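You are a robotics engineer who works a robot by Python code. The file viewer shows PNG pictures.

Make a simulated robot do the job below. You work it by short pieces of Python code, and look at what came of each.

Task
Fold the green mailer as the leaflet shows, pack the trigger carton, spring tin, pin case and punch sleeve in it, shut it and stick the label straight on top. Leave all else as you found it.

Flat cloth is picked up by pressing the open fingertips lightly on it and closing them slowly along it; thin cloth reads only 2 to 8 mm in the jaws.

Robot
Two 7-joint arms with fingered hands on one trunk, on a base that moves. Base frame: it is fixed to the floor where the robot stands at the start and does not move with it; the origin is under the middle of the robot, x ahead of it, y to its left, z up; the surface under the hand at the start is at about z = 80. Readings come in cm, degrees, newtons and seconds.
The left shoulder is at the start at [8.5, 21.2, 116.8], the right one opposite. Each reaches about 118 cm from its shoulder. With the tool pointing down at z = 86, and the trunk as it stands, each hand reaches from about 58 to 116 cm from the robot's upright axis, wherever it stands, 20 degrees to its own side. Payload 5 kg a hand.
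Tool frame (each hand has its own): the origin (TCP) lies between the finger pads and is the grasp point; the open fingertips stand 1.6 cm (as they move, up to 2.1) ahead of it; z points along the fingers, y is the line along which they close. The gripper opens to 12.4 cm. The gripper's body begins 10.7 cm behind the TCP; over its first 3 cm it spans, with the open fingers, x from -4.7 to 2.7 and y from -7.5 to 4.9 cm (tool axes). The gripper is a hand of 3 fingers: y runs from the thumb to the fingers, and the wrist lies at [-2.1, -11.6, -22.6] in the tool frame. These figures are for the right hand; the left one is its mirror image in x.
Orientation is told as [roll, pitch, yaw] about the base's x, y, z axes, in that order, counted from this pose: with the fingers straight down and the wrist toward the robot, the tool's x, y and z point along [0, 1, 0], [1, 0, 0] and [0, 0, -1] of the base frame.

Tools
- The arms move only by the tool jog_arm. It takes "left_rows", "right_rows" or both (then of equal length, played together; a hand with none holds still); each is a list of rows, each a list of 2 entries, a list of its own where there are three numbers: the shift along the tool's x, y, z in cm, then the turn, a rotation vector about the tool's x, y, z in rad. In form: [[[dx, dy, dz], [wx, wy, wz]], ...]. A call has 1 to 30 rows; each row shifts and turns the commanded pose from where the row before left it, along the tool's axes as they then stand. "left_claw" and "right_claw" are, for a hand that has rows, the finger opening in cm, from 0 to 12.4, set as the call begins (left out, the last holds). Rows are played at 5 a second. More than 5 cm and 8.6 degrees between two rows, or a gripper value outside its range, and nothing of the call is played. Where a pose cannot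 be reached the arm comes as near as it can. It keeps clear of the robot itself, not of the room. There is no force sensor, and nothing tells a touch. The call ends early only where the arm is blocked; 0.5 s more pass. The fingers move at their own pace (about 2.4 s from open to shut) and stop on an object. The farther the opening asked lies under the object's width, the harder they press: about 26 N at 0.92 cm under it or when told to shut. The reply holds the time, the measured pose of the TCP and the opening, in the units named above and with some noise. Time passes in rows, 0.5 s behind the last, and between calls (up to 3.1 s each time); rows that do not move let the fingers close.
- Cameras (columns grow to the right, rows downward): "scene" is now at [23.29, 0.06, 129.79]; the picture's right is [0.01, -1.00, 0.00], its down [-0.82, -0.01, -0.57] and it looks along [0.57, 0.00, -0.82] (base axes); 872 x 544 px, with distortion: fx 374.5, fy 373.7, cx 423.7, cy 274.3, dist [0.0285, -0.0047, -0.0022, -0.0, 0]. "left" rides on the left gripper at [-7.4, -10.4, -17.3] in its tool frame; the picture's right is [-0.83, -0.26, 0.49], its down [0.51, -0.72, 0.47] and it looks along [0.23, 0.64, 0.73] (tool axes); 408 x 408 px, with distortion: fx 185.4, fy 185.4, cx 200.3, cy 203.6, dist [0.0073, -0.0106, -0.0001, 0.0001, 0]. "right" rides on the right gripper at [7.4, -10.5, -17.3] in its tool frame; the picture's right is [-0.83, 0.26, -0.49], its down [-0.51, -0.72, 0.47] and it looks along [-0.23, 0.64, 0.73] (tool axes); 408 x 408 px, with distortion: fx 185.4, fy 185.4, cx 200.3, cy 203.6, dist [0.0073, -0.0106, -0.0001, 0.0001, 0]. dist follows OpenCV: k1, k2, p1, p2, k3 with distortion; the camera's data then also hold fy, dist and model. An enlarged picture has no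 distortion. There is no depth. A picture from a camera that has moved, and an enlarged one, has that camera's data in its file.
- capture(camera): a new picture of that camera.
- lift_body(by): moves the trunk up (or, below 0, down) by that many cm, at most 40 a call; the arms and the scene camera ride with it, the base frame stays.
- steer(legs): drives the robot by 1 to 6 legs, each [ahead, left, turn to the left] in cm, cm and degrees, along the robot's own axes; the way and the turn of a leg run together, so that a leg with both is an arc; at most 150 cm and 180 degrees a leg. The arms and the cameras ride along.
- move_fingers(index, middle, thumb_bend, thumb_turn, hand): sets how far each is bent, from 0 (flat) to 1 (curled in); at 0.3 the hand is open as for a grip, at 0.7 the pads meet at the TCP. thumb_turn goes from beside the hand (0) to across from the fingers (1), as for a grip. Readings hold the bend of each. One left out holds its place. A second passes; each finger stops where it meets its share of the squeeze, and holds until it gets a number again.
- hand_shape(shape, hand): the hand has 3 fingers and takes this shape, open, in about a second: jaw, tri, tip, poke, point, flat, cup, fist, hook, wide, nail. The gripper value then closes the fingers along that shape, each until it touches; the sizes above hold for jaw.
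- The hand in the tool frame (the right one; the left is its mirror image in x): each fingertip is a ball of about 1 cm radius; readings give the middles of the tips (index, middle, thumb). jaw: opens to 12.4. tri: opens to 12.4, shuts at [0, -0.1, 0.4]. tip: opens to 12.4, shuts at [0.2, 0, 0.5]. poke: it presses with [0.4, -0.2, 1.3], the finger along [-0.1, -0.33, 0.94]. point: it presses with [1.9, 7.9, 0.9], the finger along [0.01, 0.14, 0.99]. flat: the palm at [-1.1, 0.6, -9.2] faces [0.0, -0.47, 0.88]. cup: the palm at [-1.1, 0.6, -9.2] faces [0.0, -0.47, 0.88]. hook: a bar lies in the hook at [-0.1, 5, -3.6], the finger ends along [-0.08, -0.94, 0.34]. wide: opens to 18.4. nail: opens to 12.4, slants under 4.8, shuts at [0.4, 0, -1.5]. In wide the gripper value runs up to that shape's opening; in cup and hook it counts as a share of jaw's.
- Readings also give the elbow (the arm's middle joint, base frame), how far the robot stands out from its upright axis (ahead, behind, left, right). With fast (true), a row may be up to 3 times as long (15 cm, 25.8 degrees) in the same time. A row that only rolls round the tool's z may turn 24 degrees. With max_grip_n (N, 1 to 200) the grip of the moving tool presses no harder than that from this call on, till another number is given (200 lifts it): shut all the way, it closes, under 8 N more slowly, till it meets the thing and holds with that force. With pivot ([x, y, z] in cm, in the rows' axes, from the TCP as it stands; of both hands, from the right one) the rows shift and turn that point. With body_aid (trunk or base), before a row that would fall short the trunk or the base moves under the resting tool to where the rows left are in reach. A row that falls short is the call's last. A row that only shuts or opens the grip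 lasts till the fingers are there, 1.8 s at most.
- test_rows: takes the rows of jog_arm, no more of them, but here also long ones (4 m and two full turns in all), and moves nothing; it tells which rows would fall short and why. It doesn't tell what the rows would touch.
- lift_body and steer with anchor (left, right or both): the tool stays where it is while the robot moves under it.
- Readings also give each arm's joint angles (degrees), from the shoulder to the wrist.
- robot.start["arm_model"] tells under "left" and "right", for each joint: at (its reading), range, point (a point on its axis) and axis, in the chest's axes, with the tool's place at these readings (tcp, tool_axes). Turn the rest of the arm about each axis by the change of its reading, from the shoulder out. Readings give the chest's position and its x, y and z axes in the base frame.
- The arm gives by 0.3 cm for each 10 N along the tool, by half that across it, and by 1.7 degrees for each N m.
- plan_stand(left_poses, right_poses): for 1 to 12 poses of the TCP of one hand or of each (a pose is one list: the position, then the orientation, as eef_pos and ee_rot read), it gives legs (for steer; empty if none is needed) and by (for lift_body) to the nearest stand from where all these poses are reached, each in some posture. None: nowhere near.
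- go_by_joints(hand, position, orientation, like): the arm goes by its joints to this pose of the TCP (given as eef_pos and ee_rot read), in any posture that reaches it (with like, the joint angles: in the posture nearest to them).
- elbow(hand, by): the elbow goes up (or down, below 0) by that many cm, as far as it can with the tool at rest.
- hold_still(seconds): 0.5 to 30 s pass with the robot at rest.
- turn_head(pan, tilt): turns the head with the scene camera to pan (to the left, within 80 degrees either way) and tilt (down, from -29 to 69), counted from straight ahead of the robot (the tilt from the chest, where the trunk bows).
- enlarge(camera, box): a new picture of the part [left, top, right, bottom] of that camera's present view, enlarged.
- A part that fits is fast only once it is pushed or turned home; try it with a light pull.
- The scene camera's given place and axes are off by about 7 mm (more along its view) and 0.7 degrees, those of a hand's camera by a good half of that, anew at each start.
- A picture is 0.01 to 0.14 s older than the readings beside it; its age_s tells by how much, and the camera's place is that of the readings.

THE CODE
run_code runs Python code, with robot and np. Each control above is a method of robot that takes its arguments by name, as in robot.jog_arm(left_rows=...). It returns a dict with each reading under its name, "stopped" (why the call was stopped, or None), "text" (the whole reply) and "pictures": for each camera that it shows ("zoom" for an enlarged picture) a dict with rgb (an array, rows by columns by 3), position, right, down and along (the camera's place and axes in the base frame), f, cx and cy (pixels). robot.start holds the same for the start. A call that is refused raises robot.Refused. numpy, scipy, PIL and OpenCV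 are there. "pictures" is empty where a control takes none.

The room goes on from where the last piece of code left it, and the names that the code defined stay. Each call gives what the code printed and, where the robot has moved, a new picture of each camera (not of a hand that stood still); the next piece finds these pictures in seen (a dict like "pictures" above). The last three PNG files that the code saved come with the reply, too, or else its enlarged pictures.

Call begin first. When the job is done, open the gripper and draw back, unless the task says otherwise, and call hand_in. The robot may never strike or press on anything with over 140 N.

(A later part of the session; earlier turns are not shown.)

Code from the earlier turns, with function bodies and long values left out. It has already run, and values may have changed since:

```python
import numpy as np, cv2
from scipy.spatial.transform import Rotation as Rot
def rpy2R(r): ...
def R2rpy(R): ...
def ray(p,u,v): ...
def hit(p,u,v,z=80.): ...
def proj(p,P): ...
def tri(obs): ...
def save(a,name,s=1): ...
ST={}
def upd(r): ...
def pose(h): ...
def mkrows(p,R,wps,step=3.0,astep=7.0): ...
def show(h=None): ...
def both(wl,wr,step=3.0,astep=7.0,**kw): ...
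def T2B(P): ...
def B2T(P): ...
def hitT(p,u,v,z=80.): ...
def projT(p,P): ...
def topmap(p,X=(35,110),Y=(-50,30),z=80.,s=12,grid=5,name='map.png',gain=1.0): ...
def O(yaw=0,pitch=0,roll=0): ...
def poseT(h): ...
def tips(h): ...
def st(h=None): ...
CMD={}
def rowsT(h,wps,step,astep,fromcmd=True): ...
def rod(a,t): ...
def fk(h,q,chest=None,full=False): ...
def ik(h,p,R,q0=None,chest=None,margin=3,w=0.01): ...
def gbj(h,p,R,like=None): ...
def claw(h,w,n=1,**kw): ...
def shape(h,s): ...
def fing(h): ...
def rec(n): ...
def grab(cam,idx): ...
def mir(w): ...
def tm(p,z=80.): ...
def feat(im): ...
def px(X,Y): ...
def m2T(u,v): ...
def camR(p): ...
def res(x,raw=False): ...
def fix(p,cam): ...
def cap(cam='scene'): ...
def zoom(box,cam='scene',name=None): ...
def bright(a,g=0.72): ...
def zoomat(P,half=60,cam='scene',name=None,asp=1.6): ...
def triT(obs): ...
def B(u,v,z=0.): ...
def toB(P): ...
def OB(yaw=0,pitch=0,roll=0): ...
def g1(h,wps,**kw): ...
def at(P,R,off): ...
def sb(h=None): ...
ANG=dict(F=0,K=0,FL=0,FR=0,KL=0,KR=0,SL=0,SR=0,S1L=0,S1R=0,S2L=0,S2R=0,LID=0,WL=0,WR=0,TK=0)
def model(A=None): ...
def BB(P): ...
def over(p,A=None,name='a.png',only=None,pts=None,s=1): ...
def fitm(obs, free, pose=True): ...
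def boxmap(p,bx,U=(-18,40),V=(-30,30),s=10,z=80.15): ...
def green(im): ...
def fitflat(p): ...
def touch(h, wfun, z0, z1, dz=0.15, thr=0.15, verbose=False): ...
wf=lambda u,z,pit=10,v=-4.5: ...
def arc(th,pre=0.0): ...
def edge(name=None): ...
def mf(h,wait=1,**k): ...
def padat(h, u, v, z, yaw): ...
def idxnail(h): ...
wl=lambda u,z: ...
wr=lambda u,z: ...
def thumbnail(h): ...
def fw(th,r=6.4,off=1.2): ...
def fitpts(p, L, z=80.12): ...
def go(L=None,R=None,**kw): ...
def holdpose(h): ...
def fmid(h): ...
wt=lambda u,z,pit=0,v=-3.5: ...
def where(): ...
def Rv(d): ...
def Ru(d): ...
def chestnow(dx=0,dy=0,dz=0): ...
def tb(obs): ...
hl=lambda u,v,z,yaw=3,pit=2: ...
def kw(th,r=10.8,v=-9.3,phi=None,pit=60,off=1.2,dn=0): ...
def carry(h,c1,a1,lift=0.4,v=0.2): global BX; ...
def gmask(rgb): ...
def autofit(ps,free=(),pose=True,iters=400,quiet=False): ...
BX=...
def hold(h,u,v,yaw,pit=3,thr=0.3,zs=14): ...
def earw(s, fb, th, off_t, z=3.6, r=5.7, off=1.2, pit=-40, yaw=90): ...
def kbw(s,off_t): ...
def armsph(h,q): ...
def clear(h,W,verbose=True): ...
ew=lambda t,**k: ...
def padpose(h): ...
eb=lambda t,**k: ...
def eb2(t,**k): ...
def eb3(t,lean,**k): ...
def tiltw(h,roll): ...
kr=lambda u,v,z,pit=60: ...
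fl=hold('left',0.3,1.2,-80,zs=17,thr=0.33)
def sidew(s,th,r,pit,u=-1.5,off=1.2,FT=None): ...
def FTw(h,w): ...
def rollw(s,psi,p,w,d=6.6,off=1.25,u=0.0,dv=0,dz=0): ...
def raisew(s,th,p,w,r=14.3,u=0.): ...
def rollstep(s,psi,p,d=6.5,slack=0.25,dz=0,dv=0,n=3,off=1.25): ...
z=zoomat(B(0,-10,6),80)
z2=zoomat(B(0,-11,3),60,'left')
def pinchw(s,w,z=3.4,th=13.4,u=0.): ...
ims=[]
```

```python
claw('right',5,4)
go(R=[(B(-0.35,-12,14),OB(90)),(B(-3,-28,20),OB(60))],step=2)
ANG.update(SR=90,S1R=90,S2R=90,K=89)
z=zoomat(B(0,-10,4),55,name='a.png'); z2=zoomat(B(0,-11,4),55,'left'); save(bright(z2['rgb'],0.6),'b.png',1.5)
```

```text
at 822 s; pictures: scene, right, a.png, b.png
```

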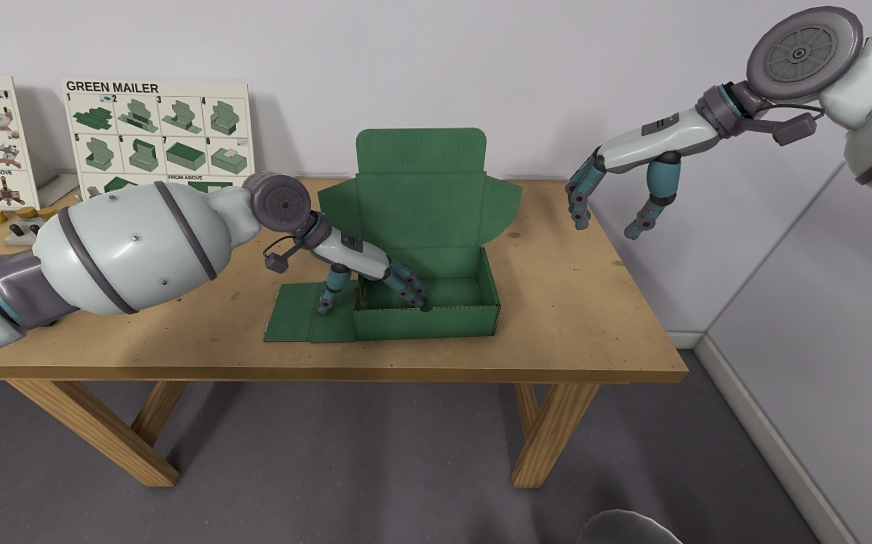

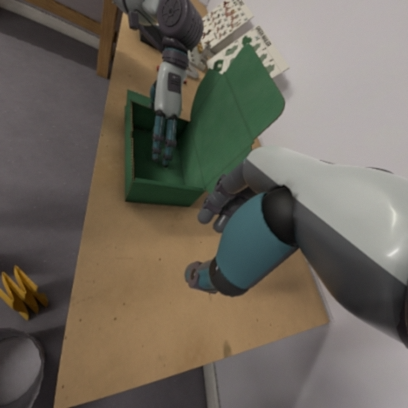

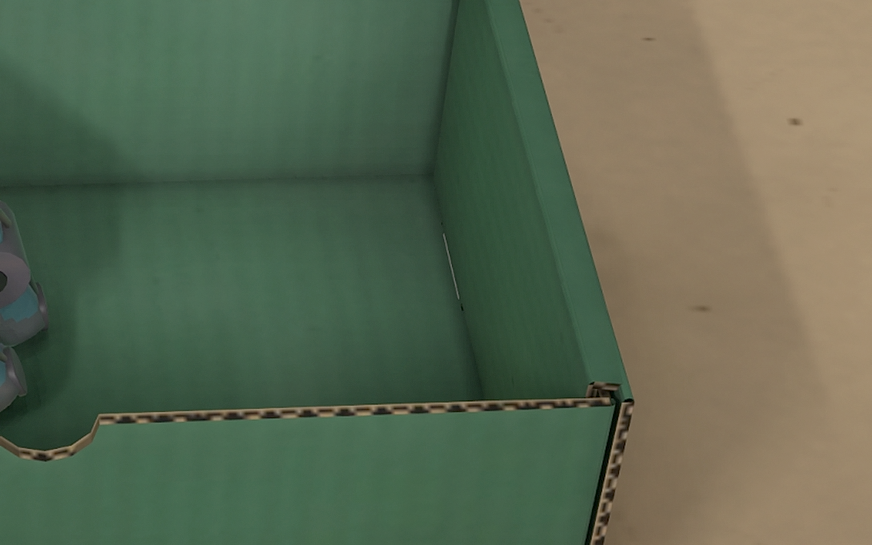

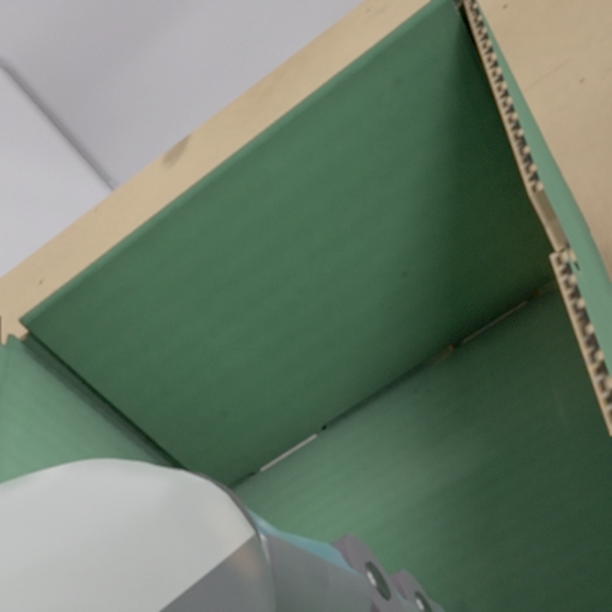

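```python
shape('right','poke'); upd(robot.hold_still(seconds=1.5)); PK=np.array(ST['right_fingertips'][0])
zb=zoomat(B(0,-11.5,1),30,'left')
f=lambda z:at(B(0.5,-11.8,z),OB(90,-35),PK)
go(R=[f(13),f(10.3)],sync=True,step=2)
print(touch('right',f,9.8,8.3,dz=0.15,thr=0.33,verbose=True))
zm=zoomat(B(0,-11.5,1),30,'left')
go(R=[f(13),(B(-3,-28,20),OB(60))],step=2)
za=zoomat(B(0,-11.5,1),30,'left')
save(bright(np.hstack([zb['rgb'],zm['rgb'],za['rgb']]),0.55),'b.png',1.1)
```

```text
9.65 0.18 [ 9.88 14.6  14.01]
9.5 0.05 [ 9.6  14.32 13.73]
9.35 0.12 [ 9.52 14.24 13.65]
9.2 0.02 [ 9.27 13.99 13.4 ]
9.05 0.16 [ 9.26 13.98 13.39]
8.9 0.06 [ 9.01 13.73 13.14]
8.75 0.17 [ 8.97 13.69 13.1 ]
8.6 0.21 [ 8.97 13.57 12.99]
err right [-0.06 -0.04 -0.32] 0.4
8.45 0.27 [ 8.88 13.48 12.9 ]
err right [-0.06 -0.09 -0.45] 0.4
8.3 0.4 [ 8.92 13.45 12.87]
(8.299999999999997, np.float64(0.3999999999999915))
at 838 s; pictures: scene, right, b.png
```

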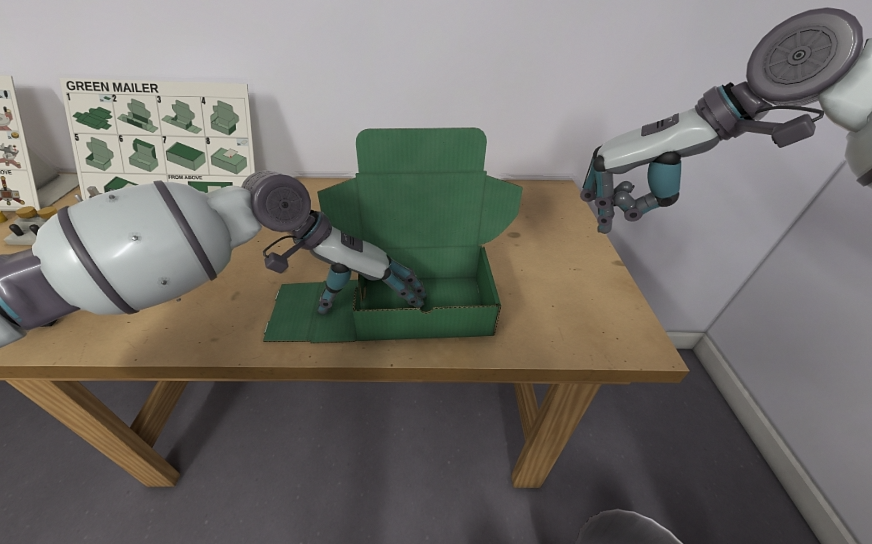

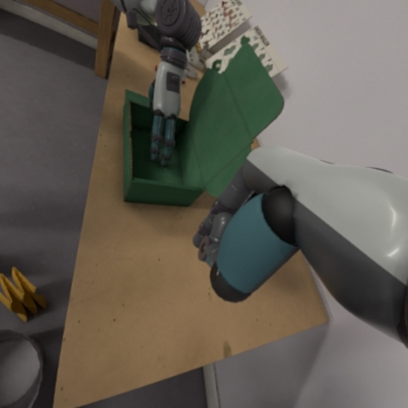

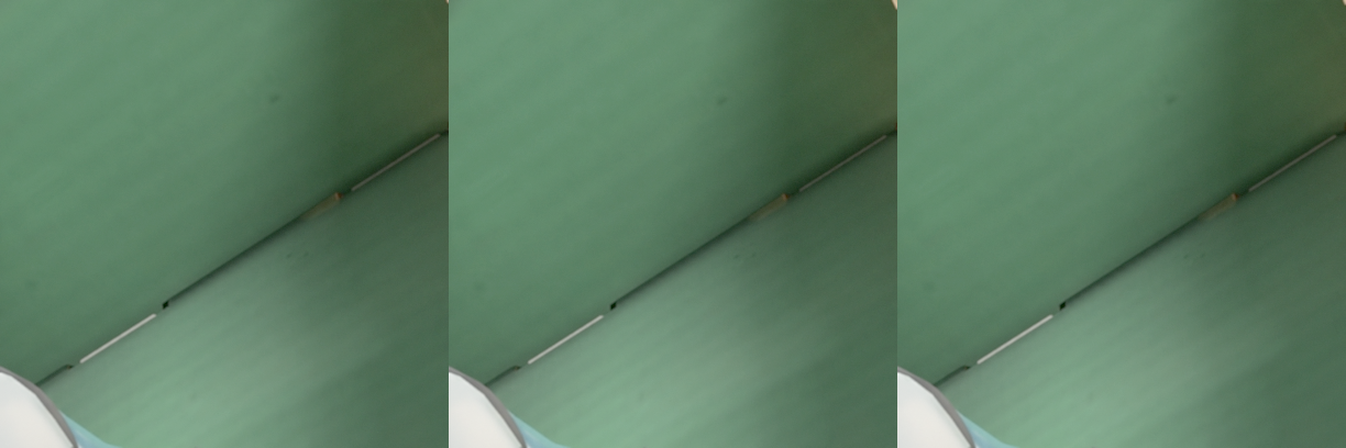

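```python
go(L=[fl(17),(B(-4,30,22),OB(-40))],step=2.5)
shape('left','jaw'); shape('right','jaw')
z=zoomat(B(0,0,7),150); autofit(z,['K'])
WL=[(B(-4,35,20),OB(0)),(B(-4,35,14),OB(60,40)),(B(-4,34,8),OB(90,60))]; clear('left',WL)
go(R=[(B(-8,-14,17),OB(20)),(B(-7.8,0,14),OB(0))],L=WL,right_claw=4,left_claw=6,sync=True,step=2.5)
FTL=fmid('left'); fing('left'); st('left')
go(R=[(B(-7.8,0.2,5.0),OB(0))],sync=True,step=1.5)
claw('right',0,6,max_grip_n=20)
def tiltw(h,roll):
    t=np.arcsin(h/15.6); P=np.array([7.8-15.6*np.cos(t)+5*np.sin(t),0.2,15.6*np.sin(t)+5*np.cos(t)])
    return (B(P[0],P[1]+np.radians(-roll)*5,P[2]+abs(np.radians(roll))*12),Ru(roll)@OB(0,np.degrees(t)*0.9))
Rw=[tiltw(h,h*0.6) for h in (1,2,3,4,5)]
go(R=Rw,step=0.7); sb('right')
z=zoomat(B(0,20,3),90,name='a.png'); z3=zoomat(B(0,24,3),110,'left','c.png')
```

```text
err left [ 0.16 -0.07 -0.25] 0.3
c [ 55.65 -35.19] a 3.59 {'K': 87.4}
left {} [ 94.  73. -66. 105. 101. -77. 121.]
left jaw 5.96 [0.51, 0.51, 0.5, 1.0] [[-0.8, 3.98, 0.6], [1.51, 4.01, 0.54], [0.03, -4.01, 0.31]]
L [49.63 -1.6  87.93] rpy [ 0.2 60.  93.7] w 5.96 tips [[50.33, -0.08, 84.18], [48.02, -0.16, 84.19], [49.75, -3.87, 91.25]] J [93.5, 72.4, -65.7, 104.2, 100.9, -77.0, 121.1]
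R tcp [-5.25 -0.02 10.28] rpy [ 3.  16.6  0.6] w 0.03 tips [[-4.66, 0.79, 9.59], [-4.6, -1.58, 9.6], [-6.35, -0.02, 10.28]] bend [0.7, 0.7, 0.7, 1.0]
at 857 s; pictures: scene, right, left, a.png, c.png
```

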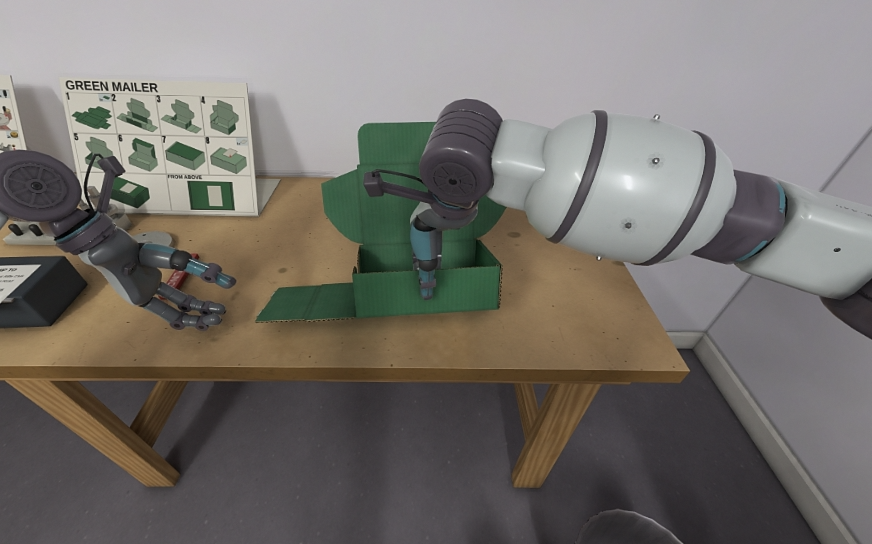

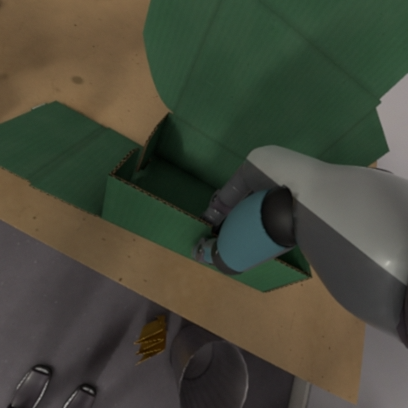

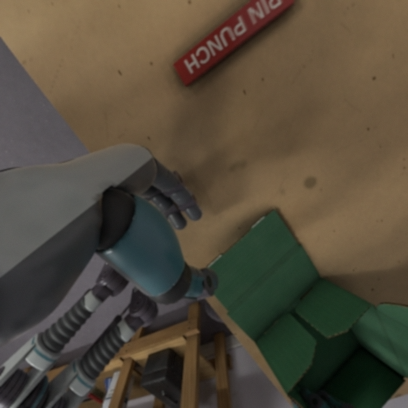

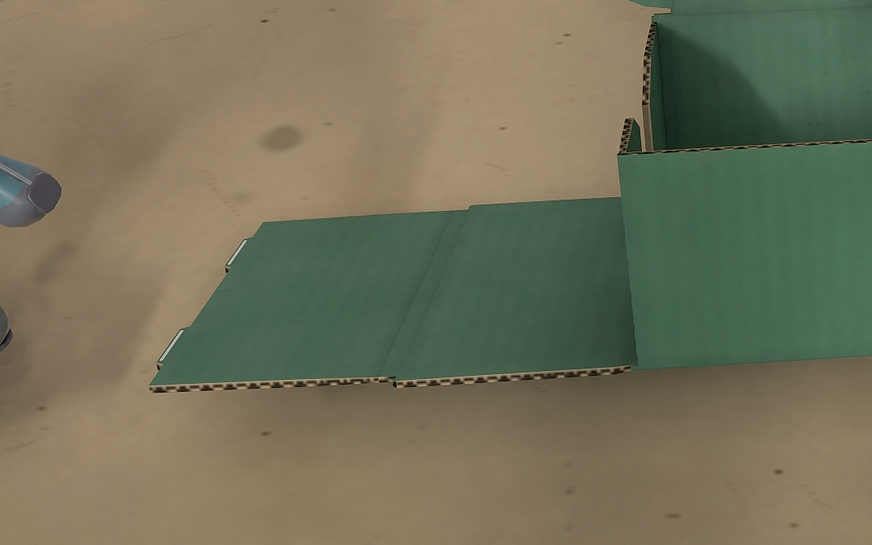

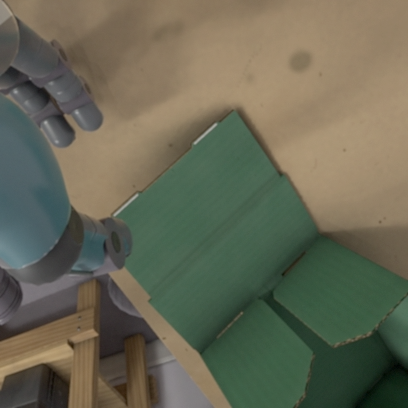

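```python
a=tb([(z,264,222),(z3,235,110)]); b=tb([(z,395,381),(z3,149,300)]); c=tb([(z,160,364),(z3,115,214)])
```

```text
[ 5.91 28.44  0.39] [0.02, 0.02]
[-7.75 19.73  5.77] [0.05, 0.05]
[-5.69 28.24  4.86] [0.05, 0.05]
at 857 s; pictures: none, as the robot has not moved
```

```python
kl=lambda u,v,z,pit=60:at(B(u,v,z),OB(90,pit),FTL)
go(L=[kl(-4.2,31,1.9,65)],sync=True,step=2); go(L=[kl(-4.2,24.5,1.6,65)],sync=True,step=1); sb('left')
go(R=Rw[::-1][1:]+[(B(-7.8,0.2,5.0),OB(0))],step=0.7)
claw('right',4,5,max_grip_n=200)
go(R=[(B(-7.8,0,14),OB(0)),(B(-4,-11,21),OB(80))],step=2)
padpose('right')
ANG.update(SL=10,S1L=2,S2L=2)
z=zoomat(B(0,4,5),150); autofit(z,['K','SL']); over(z,name='a.png')
```

```text
L tcp [-3.76 23.21  5.66] rpy [ 0.2 64.9 89.9] w 5.88 tips [[-2.96, 24.35, 1.8], [-5.35, 24.34, 1.95], [-3.79, 21.23, 9.16]] bend [0.51, 0.51, 0.5, 1.0]
right fingers 16.58 [0.16, 0.12, 0.19, 0.99] [[1.2, 9.52, -0.85], [-1.54, 10.98, -0.72], [0.07, -8.54, -0.28]]
c [ 55.95 -35.24] a 4.22 {'K': 86.4, 'SL': 7.6}
at 876 s; pictures: scene, right, left, a.png
```

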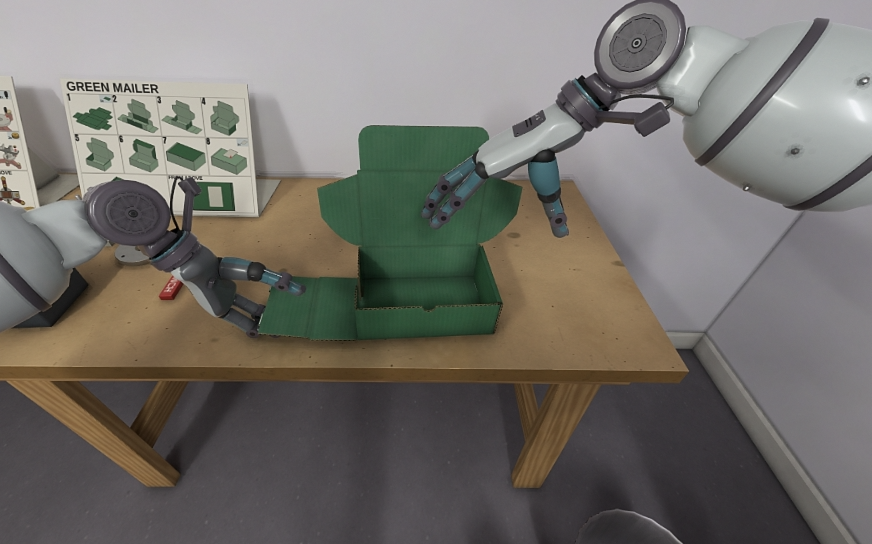

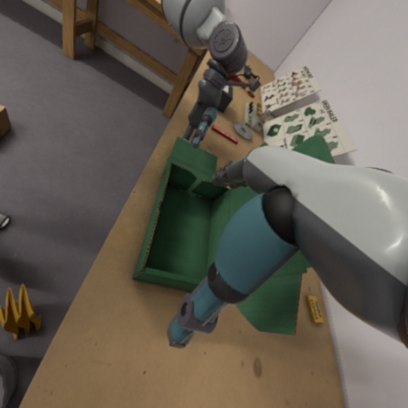

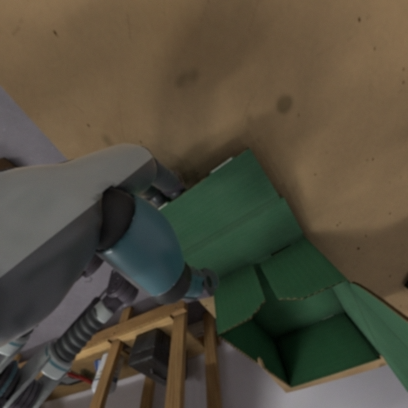

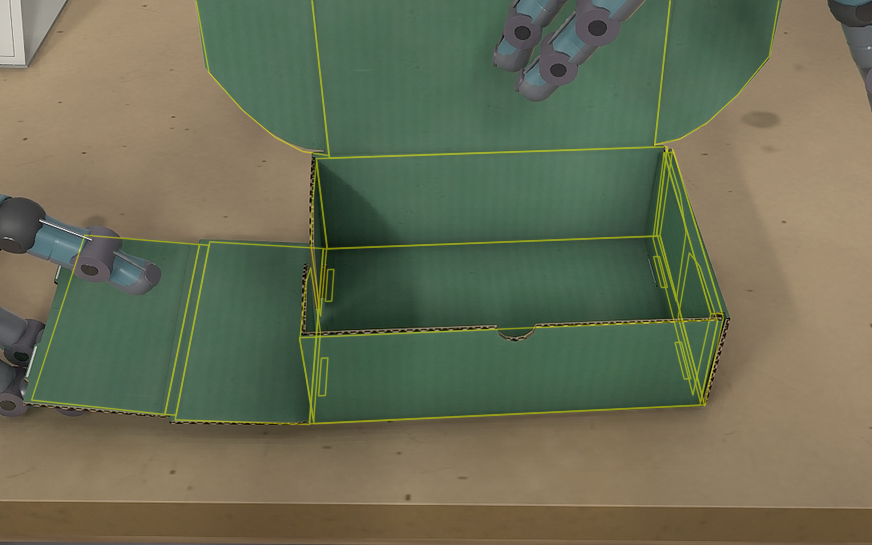

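```python
fr=hold('right',0.3,-1.2,80,zs=17,thr=0.33); sb('right')
ANG.update(SL=11)
z=zoomat(B(0,4,5),150); autofit(z,['K','SL'])
W=[sidew(1,th,r,pit,u=u,FT=FTL) for th,r,pit,u in [(18,12.3,64,-4),(26,12.2,62,-3.6),(35,12.1,60,-3.2),(45,12,57,-2.8),(55,12,53,-2.4),(65,12,49,-2),(75,12,45,-2),(82,12,42,-2),(88,12,40,-2),(94,12,38,-2)]]
clear('left',W); go(L=W,test=True)
go(L=W,step=0.8,astep=3); sb('left')
zz=zoomat(B(0,8,7),110); over(zz,{'SL':90,'S1L':6,'S2L':6},name='a.png')
W=[sidew(1,th,r,pit,u=-2,FT=FTL) for th,r,pit in [(80,12,44),(65,12,50),(50,12,56),(40,12.5,60),(38,20,60)]]
go(L=W,step=1.2,astep=4)
W=[(B(-3,32,24),OB(45,30)),(B(-3,34,24),OB(-45,0)),(B(-1,32,20),OB(-90,-40))]; clear('left',W)
go(L=W,step=2.5)
ANG.update(SL=53,S1L=0,S2L=0)
z=zoomat(B(0,4,7),150); autofit(z,['K','SL','S1L']); over(z,name='b.png')
```

```text
err right [ 0.13 -0.09 -0.36] 1.2
err right [-0.14 -0.1  -0.42] 1.4
hold 0.55 0.36
R tcp [ -1.51 -11.2    0.72] rpy [-0.4  1.8 79.5] w 16.61 tips [[-0.94, -1.71, 1.2], [1.99, -0.61, 1.1], [-3.13, -19.54, 1.26]] bend [0.15, 0.12, 0.19, 0.99]
c [ 55.64 -35.2 ] a 6.08 {'K': 86.9, 'SL': 12.4}
left {} [ 112.   42.  -75.  107.   86. -100.  160.]
every row is in reach
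left fingertips at the last pose, as now bent (base frame): [[58.3, -0.2, 92.3], [56.2, -1.3, 92.3], [60.6, -6.0, 97.5]]
L tcp [-1.63  9.63 15.19] rpy [ 0.  38.1 90. ] w 6.01 tips [[-0.76, 12.43, 12.28], [-3.13, 12.39, 12.31], [-1.65, 6.15, 17.46]] bend [0.51, 0.51, 0.5, 1.0]
left {} [ 71.  61. -28.  91. 140. -74. -71.]
c [ 55.96 -35.14] a 5.41 {'K': 86.9, 'SL': 56.0, 'S1L': 1.6}
at 902 s; pictures: scene, right, left, a.png, b.png
```

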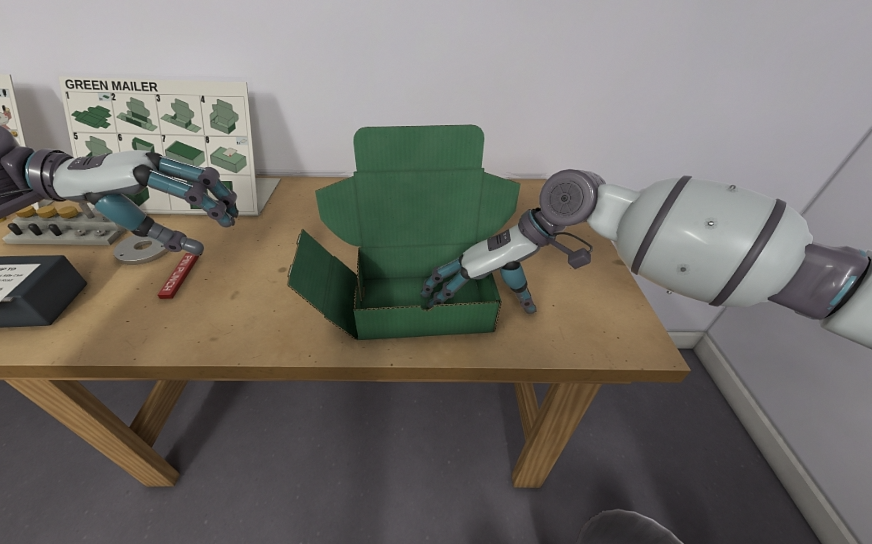

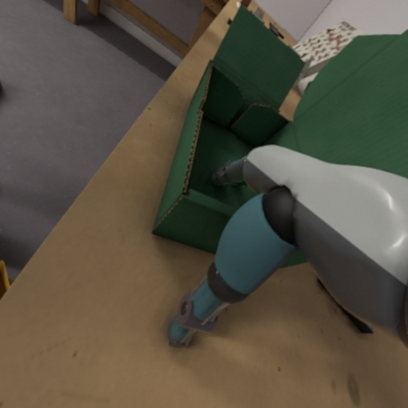

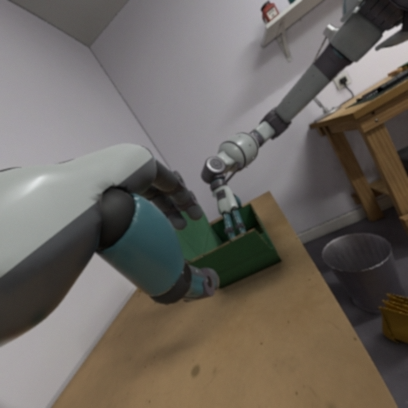

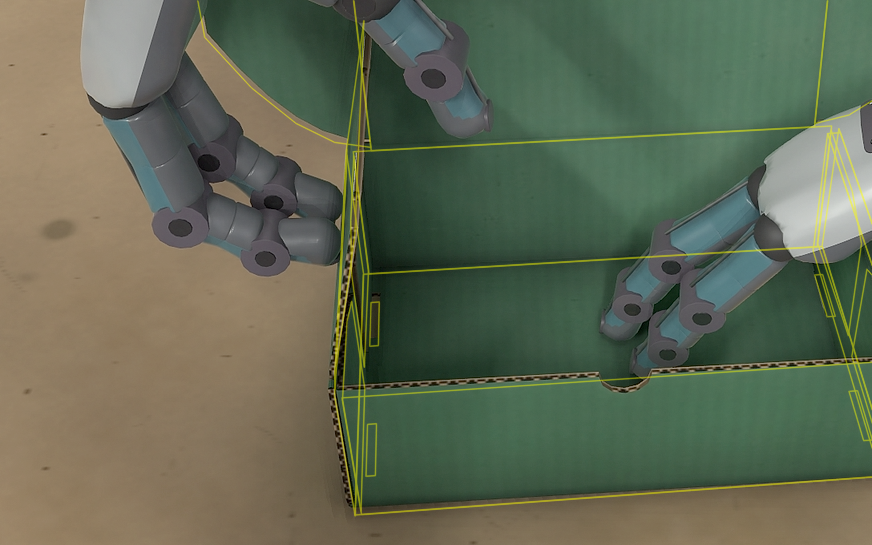

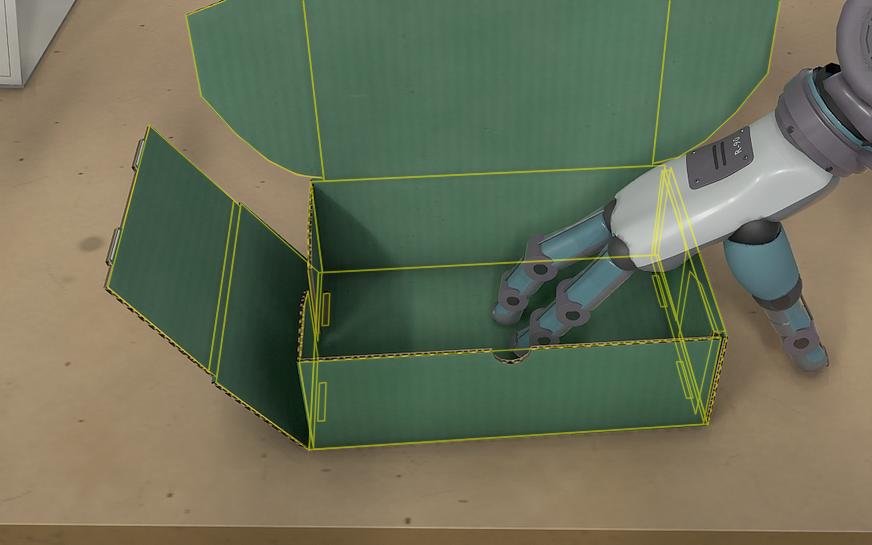

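```python
p0,R0_=raisew(1,46,40,7.7)
W0=[(p0+B(0,4,0)-B(0,0,0)+[0,0,2],R0_),(p0,R0_)]
W=[raisew(1,t,40,7.7) for t in (52,60,68,76,84)]+[rollw(1,a,p,7.7) for a,p in [(5,40),(20,40),(35,40),(50,39),(62,38)]]
clear('left',W0+W)
go(L=W0,sync=True,step=2,left_claw=7.7)
go(L=W,step=0.8,sync=True); sb('left')
z=zoomat(B(0,8,8),80); over(z,{'SL':90,'S1L':36,'S2L':26},name='a.png',only=['SL','S1L','S2L','F','K','slot'])
z2=zoomat(B(0,10,8),70,'right'); save(bright(z2['rgb']),'b.png',1.3)
```

```text
left {'disp': (7.9, 4)} [ 87.  53. -61.  96. 139. -50. -75.]
L tcp [-0.34 10.8   9.69] rpy [  0.2 -38.  -90.3] w 7.67 tips [[-1.29, 6.62, 12.29], [1.15, 6.87, 12.37], [-0.36, 14.55, 6.43]] bend [0.45, 0.46, 0.46, 0.99]
at 910 s; pictures: scene, left, a.png, b.png
```

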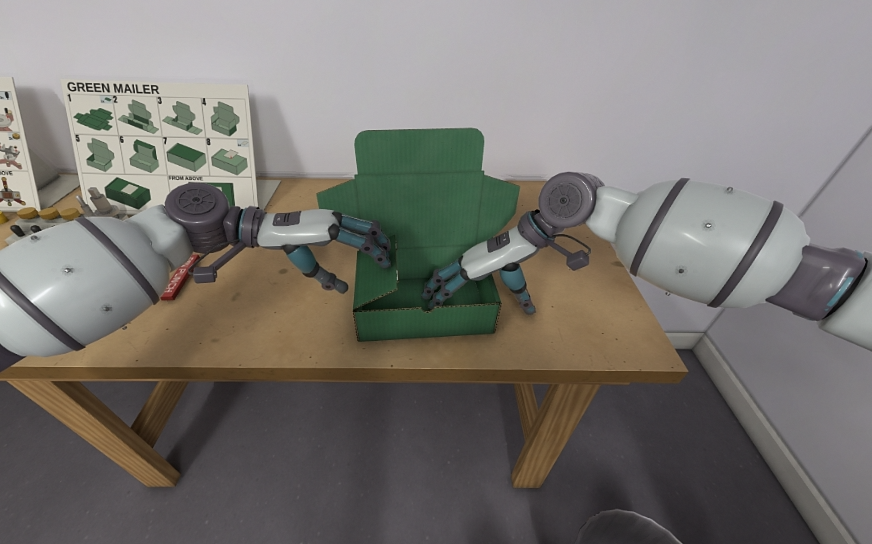

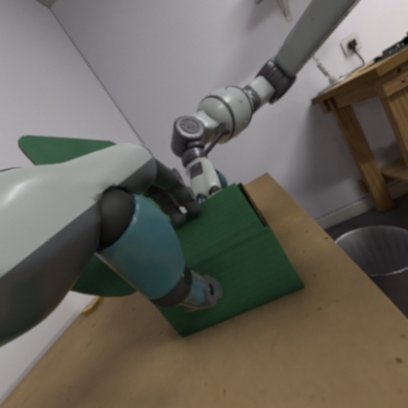

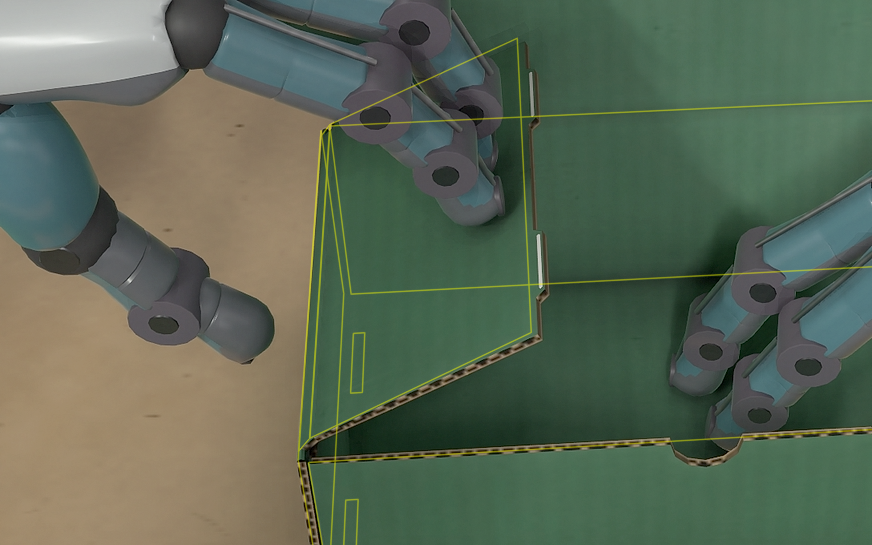

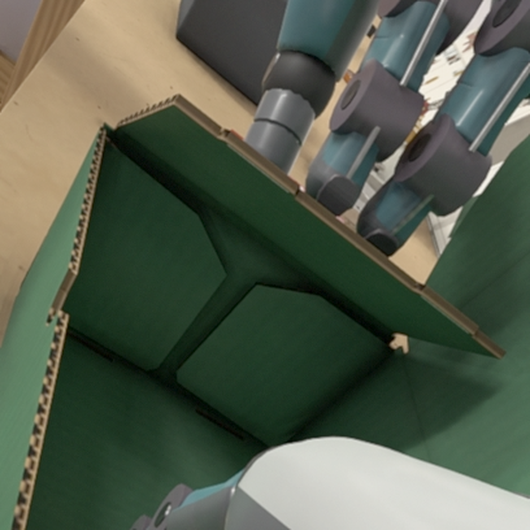

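```python
for a,p in [(76,36),(90,33),(102,28),(114,23),(125,18)]: rollstep(1,a,p)
z=zoomat(B(0,8,8),80); over(z,{'SL':90,'S1L':68,'S2L':57},name='a.png',only=['SL','S1L','S2L','F','K','slot'])
for a,p,d in [(136,13,6.4),(147,8,6.2),(156,4,6.0),(164,1,5.8)]: rollstep(1,a,p,d=d,slack=0.1)
z2=zoomat(B(0,11,3),60,'right'); save(bright(z2['rgb'],0.6),'b.png',1.3)
```

```text
76 7.47 L tcp [-0.31 10.09  8.48] rpy [  0.3 -36.1 -90.3] w 7.43 tips [[-1.19, 5.98, 10.88], [1.23, 5.98, 10.94], [-0.34, 13.9, 5.26]] bend [0.46, 0.46, 0.46, 0.99]
90 7.73 L tcp [-0.42  9.82  7.08] rpy [  0.3 -33.1 -90.3] w 7.68 tips [[-1.42, 5.56, 9.26], [1.08, 5.42, 9.29], [-0.45, 13.79, 4.06]] bend [0.45, 0.45, 0.46, 0.99]
102 7.37 L tcp [-0.39  9.65  6.21] rpy [  0.4 -28.  -90.4] w 7.3 tips [[-1.16, 5.23, 8.0], [1.21, 5.23, 7.97], [-0.39, 13.78, 3.66]] bend [0.46, 0.46, 0.47, 1.0]
114 6.8 L tcp [-0.37  9.83  5.29] rpy [  0.4 -23.  -90.4] w 6.74 tips [[-1.19, 5.53, 6.53], [1.17, 5.54, 6.53], [-0.31, 13.81, 3.28]] bend [0.48, 0.48, 0.49, 1.0]
125 6.09 L tcp [-0.5   9.85  4.62] rpy [  0.3 -18.  -90.3] w 6.05 tips [[-1.26, 5.89, 5.42], [1.02, 5.85, 5.42], [-0.51, 13.61, 3.05]] bend [0.5, 0.5, 0.5, 1.0]
136 5.03 L tcp [-0.39 10.31  4.05] rpy [  0.3 -13.2 -90.2] w 5.01 tips [[-1.23, 6.76, 4.37], [1.19, 6.64, 4.43], [-0.35, 13.62, 2.87]] bend [0.53, 0.53, 0.54, 1.0]
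147 3.98 L tcp [-0.48 10.62  3.67] rpy [ -0.1  -8.  -90. ] w 4.3 tips [[-1.27, 7.5, 3.62], [1.09, 7.37, 3.72], [-0.51, 13.31, 3.02]] bend [0.56, 0.56, 0.57, 1.0]
156 3.09 L tcp [-0.3  11.04  3.37] rpy [ -0.1  -4.  -90. ] w 2.79 tips [[-1.12, 8.84, 3.12], [1.3, 8.68, 3.12], [-0.31, 13.05, 2.95]] bend [0.62, 0.62, 0.62, 1.0]
164 2.3 L tcp [-0.41 11.33  3.4 ] rpy [ -0.1  -1.  -89.9] w 2.67 tips [[-1.18, 9.22, 2.99], [1.13, 9.08, 3.1], [-0.51, 13.32, 3.18]] bend [0.63, 0.63, 0.62, 1.0]
at 921 s; pictures: scene, right, left, a.png, b.png
```

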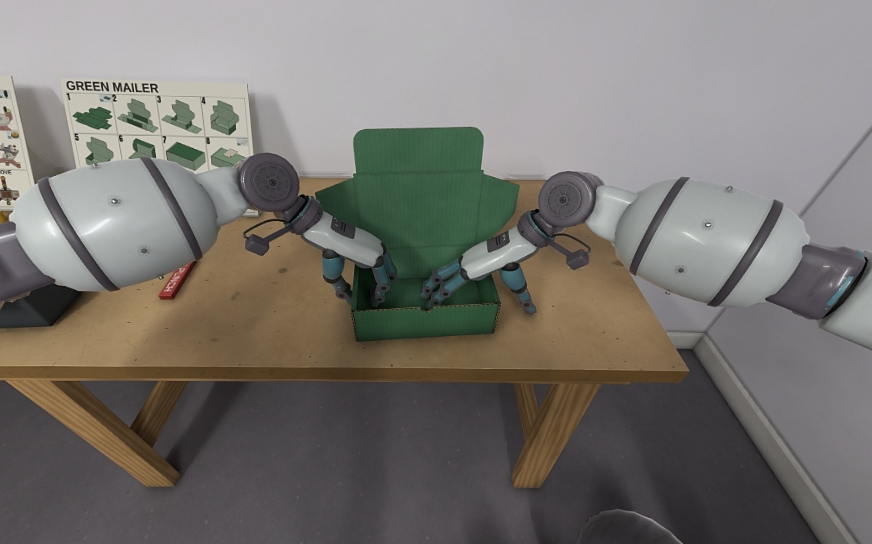

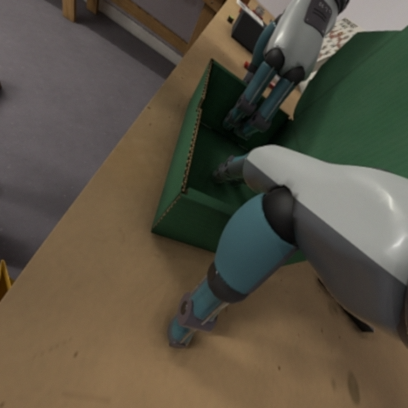

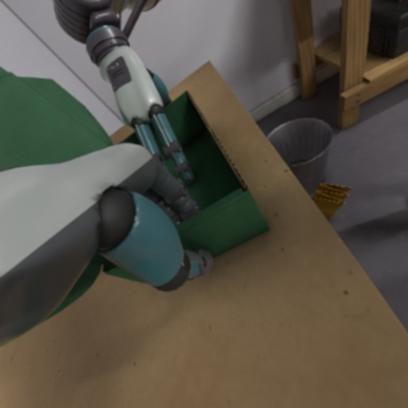

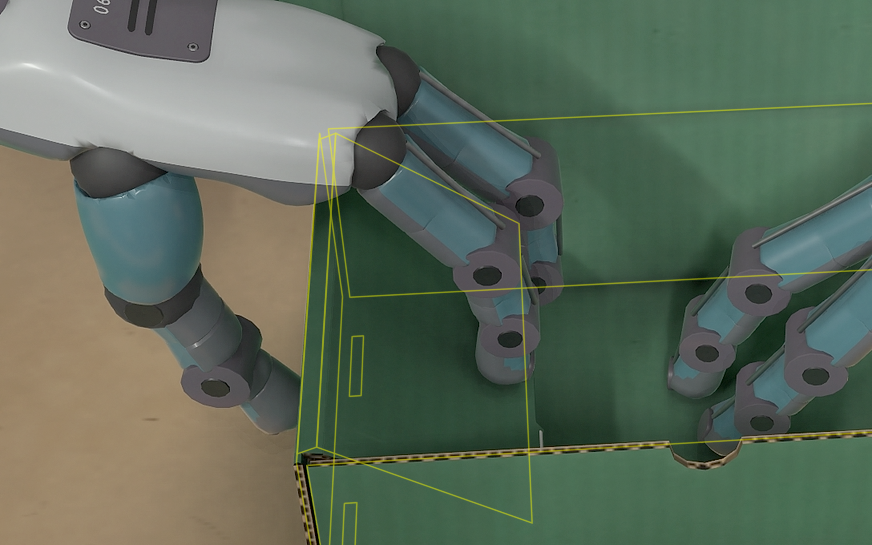

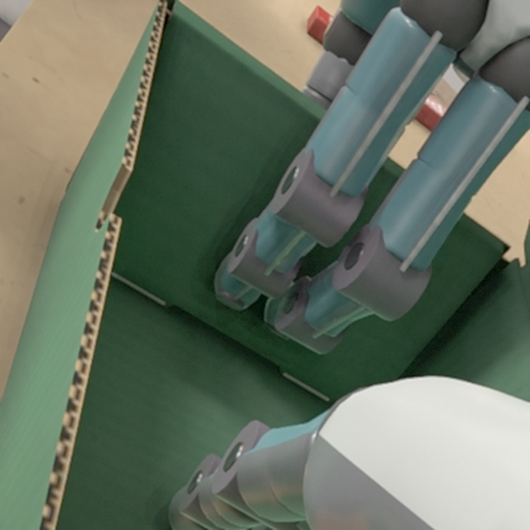

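```python
ims=[]
for w,zz_,th in [(1.8,3.45,13.4),(1.3,3.5,13.4),(0.9,3.55,13.4),(0.5,3.5,13.4),(0.15,3.45,13.5),(0.15,3.3,13.5),(1.6,3.3,13.7),(2.6,3.3,14.2)]:
    pw=pinchw(1,w,zz_,th=th if w>0.2 else 13.0); go(L=[pw,pw,pw,pw],step=0.15,left_claw=w); print(w,end=' '); sb('left')
    ims.append(zoomat(B(-1,11.5,1),35,'right')['rgb'])
save(bright(np.vstack([np.hstack([ims[2],ims[3]]),np.hstack([ims[5],ims[7]])]),0.5),'b.png',1.1)
```

```text
1.8 L tcp [-0.35 11.34  3.34] rpy [  0.2  -0.2 -89.9] w 2.38 tips [[-1.06, 9.24, 2.89], [1.15, 9.22, 3.0], [-0.33, 13.24, 3.07]] bend [0.63, 0.63, 0.63, 1.0]
1.3 L tcp [-0.42 11.68  3.32] rpy [  0.   -0.1 -90. ] w 2.02 tips [[-1.21, 9.87, 2.93], [1.04, 9.82, 3.01], [-0.46, 13.23, 3.1]] bend [0.65, 0.65, 0.65, 1.0]
0.9 L tcp [-0.37 11.98  3.35] rpy [  0.1   0.1 -89.9] w 1.44 tips [[-1.19, 10.58, 2.98], [1.24, 10.49, 3.03], [-0.33, 13.33, 3.15]] bend [0.69, 0.68, 0.67, 1.0]
0.5 L tcp [-0.29 12.04  3.39] rpy [  0.1   0.1 -89.9] w 0.95 tips [[-1.21, 10.81, 2.96], [1.32, 10.65, 3.0], [-0.26, 13.15, 3.08]] bend [0.68, 0.68, 0.68, 1.0]
0.15 L tcp [-0.42 12.11  3.35] rpy [  0.1   0.  -89.9] w 0.81 tips [[-1.3, 10.91, 2.97], [1.11, 10.79, 2.9], [-0.39, 13.22, 3.04]] bend [0.69, 0.69, 0.68, 1.0]
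0.15 L tcp [-0.43 12.07  3.33] rpy [  0.1   0.  -89.9] w 0.82 tips [[-1.31, 10.87, 2.95], [1.1, 10.75, 2.88], [-0.53, 13.25, 3.05]] bend [0.7, 0.69, 0.68, 1.0]
1.6 L tcp [-0.4  11.94  3.26] rpy [  0.1   0.1 -89.9] w 1.41 tips [[-1.37, 10.29, 2.78], [1.18, 10.1, 2.75], [-0.42, 13.71, 2.91]] bend [0.64, 0.65, 0.65, 1.0]
2.6 L tcp [-0.37 11.91  3.23] rpy [  0.1   0.1 -89.9] w 2.35 tips [[-1.29, 9.68, 2.74], [1.24, 9.69, 2.74], [-0.32, 14.36, 2.82]] bend [0.61, 0.62, 0.62, 1.0]
at 933 s; pictures: scene, left, b.png
```

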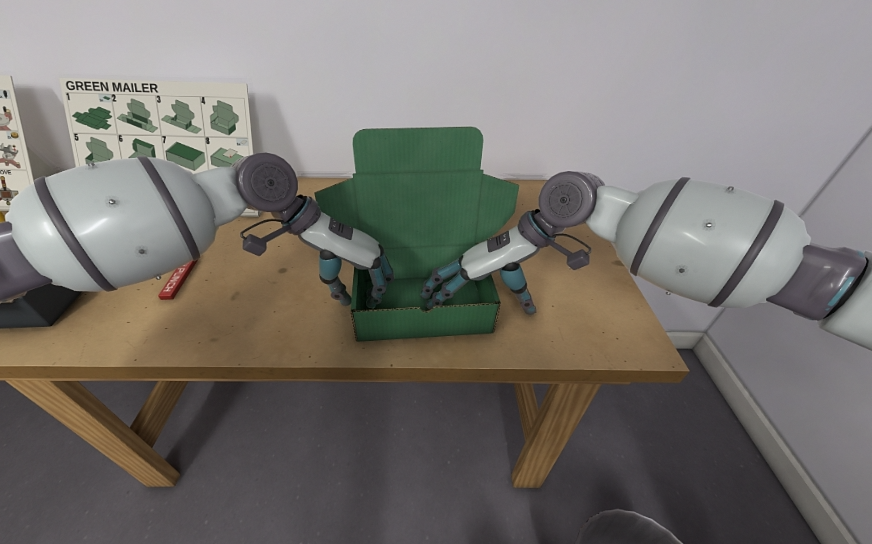

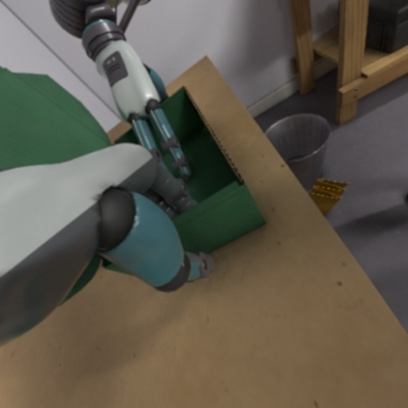

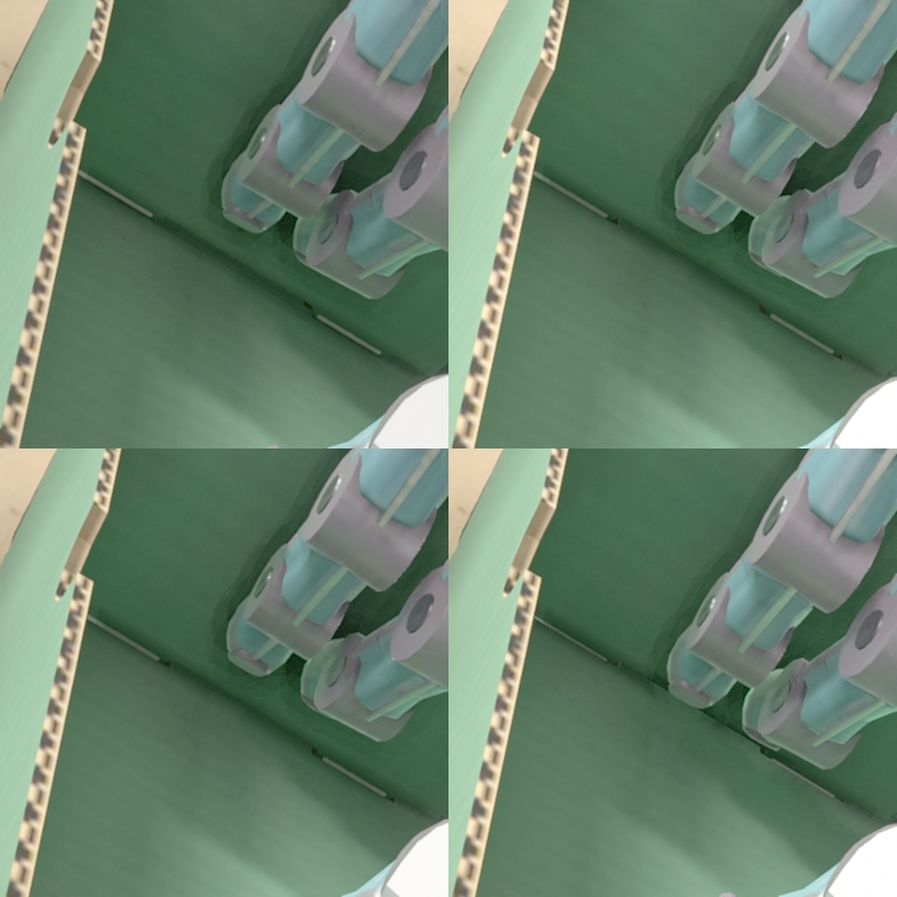

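```python
claw('left',5,4)
go(L=[(B(-0.35,12,14),OB(-90)),(B(-3,28,22),OB(-50))],step=2)
z2=zoomat(B(0,11,4),55,'right'); save(bright(z2['rgb'],0.6),'b.png',1.3)
go(R=[fr(17),(B(-4,-30,22),OB(40))],step=2.5)
ANG.update(SL=90,S1L=90,S2L=90,K=89)
z=zoomat(B(0,0,9),120); autofit(z,['K','LID','F']); save(bright(z['rgb']),'a.png')
```

```text
err right [ 0.32  0.05 -0.15] 0.2
c [ 55.83 -35.16] a 5.44 {'K': 86.9, 'LID': -1.6, 'F': 90.2}
at 944 s; pictures: scene, right, left, b.png, a.png
```

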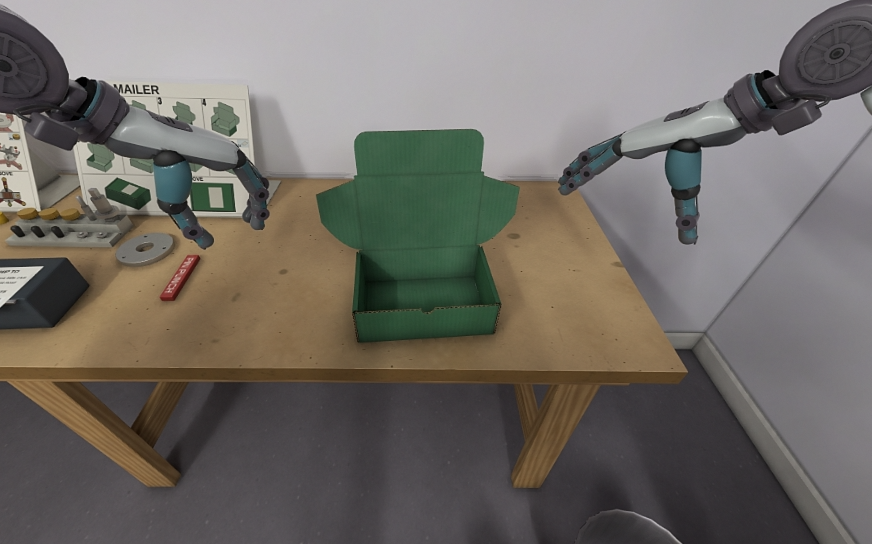

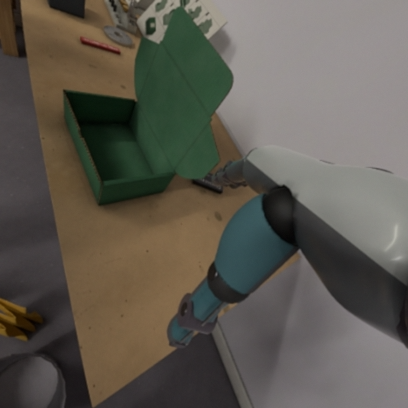

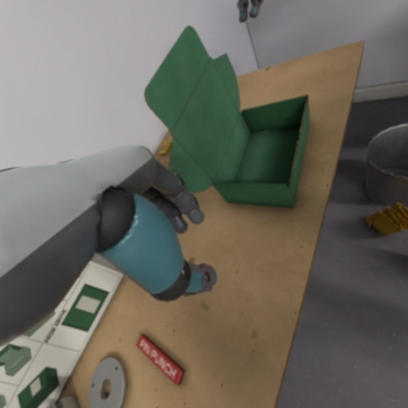

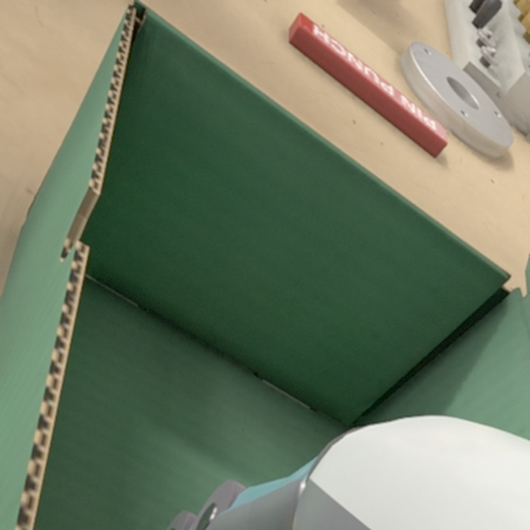

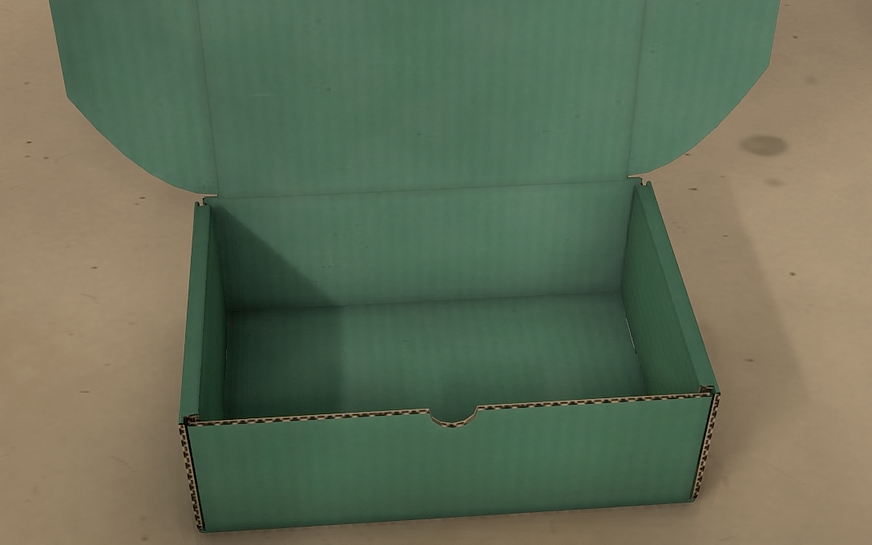

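```python
def carry2(h,tgt,a1=0.,v=0.2,grip=20):
    global BX
    g1(h,[(B(-7.8,v,14),OB(0))],sync=True,**{h+'_claw':4}); g1(h,[(B(-7.8,v,5),OB(0))],sync=True,step=1.5)
    claw(h,0,6,max_grip_n=grip); tgt=np.array(tgt,float)
    for it in range(4):
        z=zoomat(B(0,0,9),130); autofit(z)
        p,R=CMD[h]; da=a1-BX['a']
        if abs(da)<1.5 and np.linalg.norm(tgt-BX['c'])<1.2 or it==3: break
        Rz=Rot.from_euler('z',da,degrees=True).as_matrix(); p1=np.r_[tgt,80]+Rz@(p-B(0,0,0)); p1[2]=85.4
        g1(h,[(np.r_[p[:2],85.4],R),(p1,Rz@R)],step=0.8,astep=1.2); BX={'c':tgt.copy(),'a':a1}
    p,R=CMD[h]; p=p.copy(); p[2]=85; g1(h,[(p,R)]); claw(h,4,5,max_grip_n=200); g1(h,[(p+[0,0,10],R)])
shape('right','jaw')
go(L=[([52,14,104],O(-30))],R=[(B(-10,-16,17),OB(0))],sync=True,right_claw=4)
carry2('right',[57,-18])
go(R=[([58,-58,100],O(20))])
z=zoomat(B(0,0,9),130); autofit(z,['K','LID'])
zc=zoomat([88,-43,81],55,name='a.png')
```

```text
c [ 55.74 -35.06] a 5.5 {}
c [ 57.37 -17.56] a 1.23 {}
c [ 56.94 -17.87] a 1.46 {'K': 85.9, 'LID': 2.9}
at 966 s; pictures: scene, right, left, a.png
```

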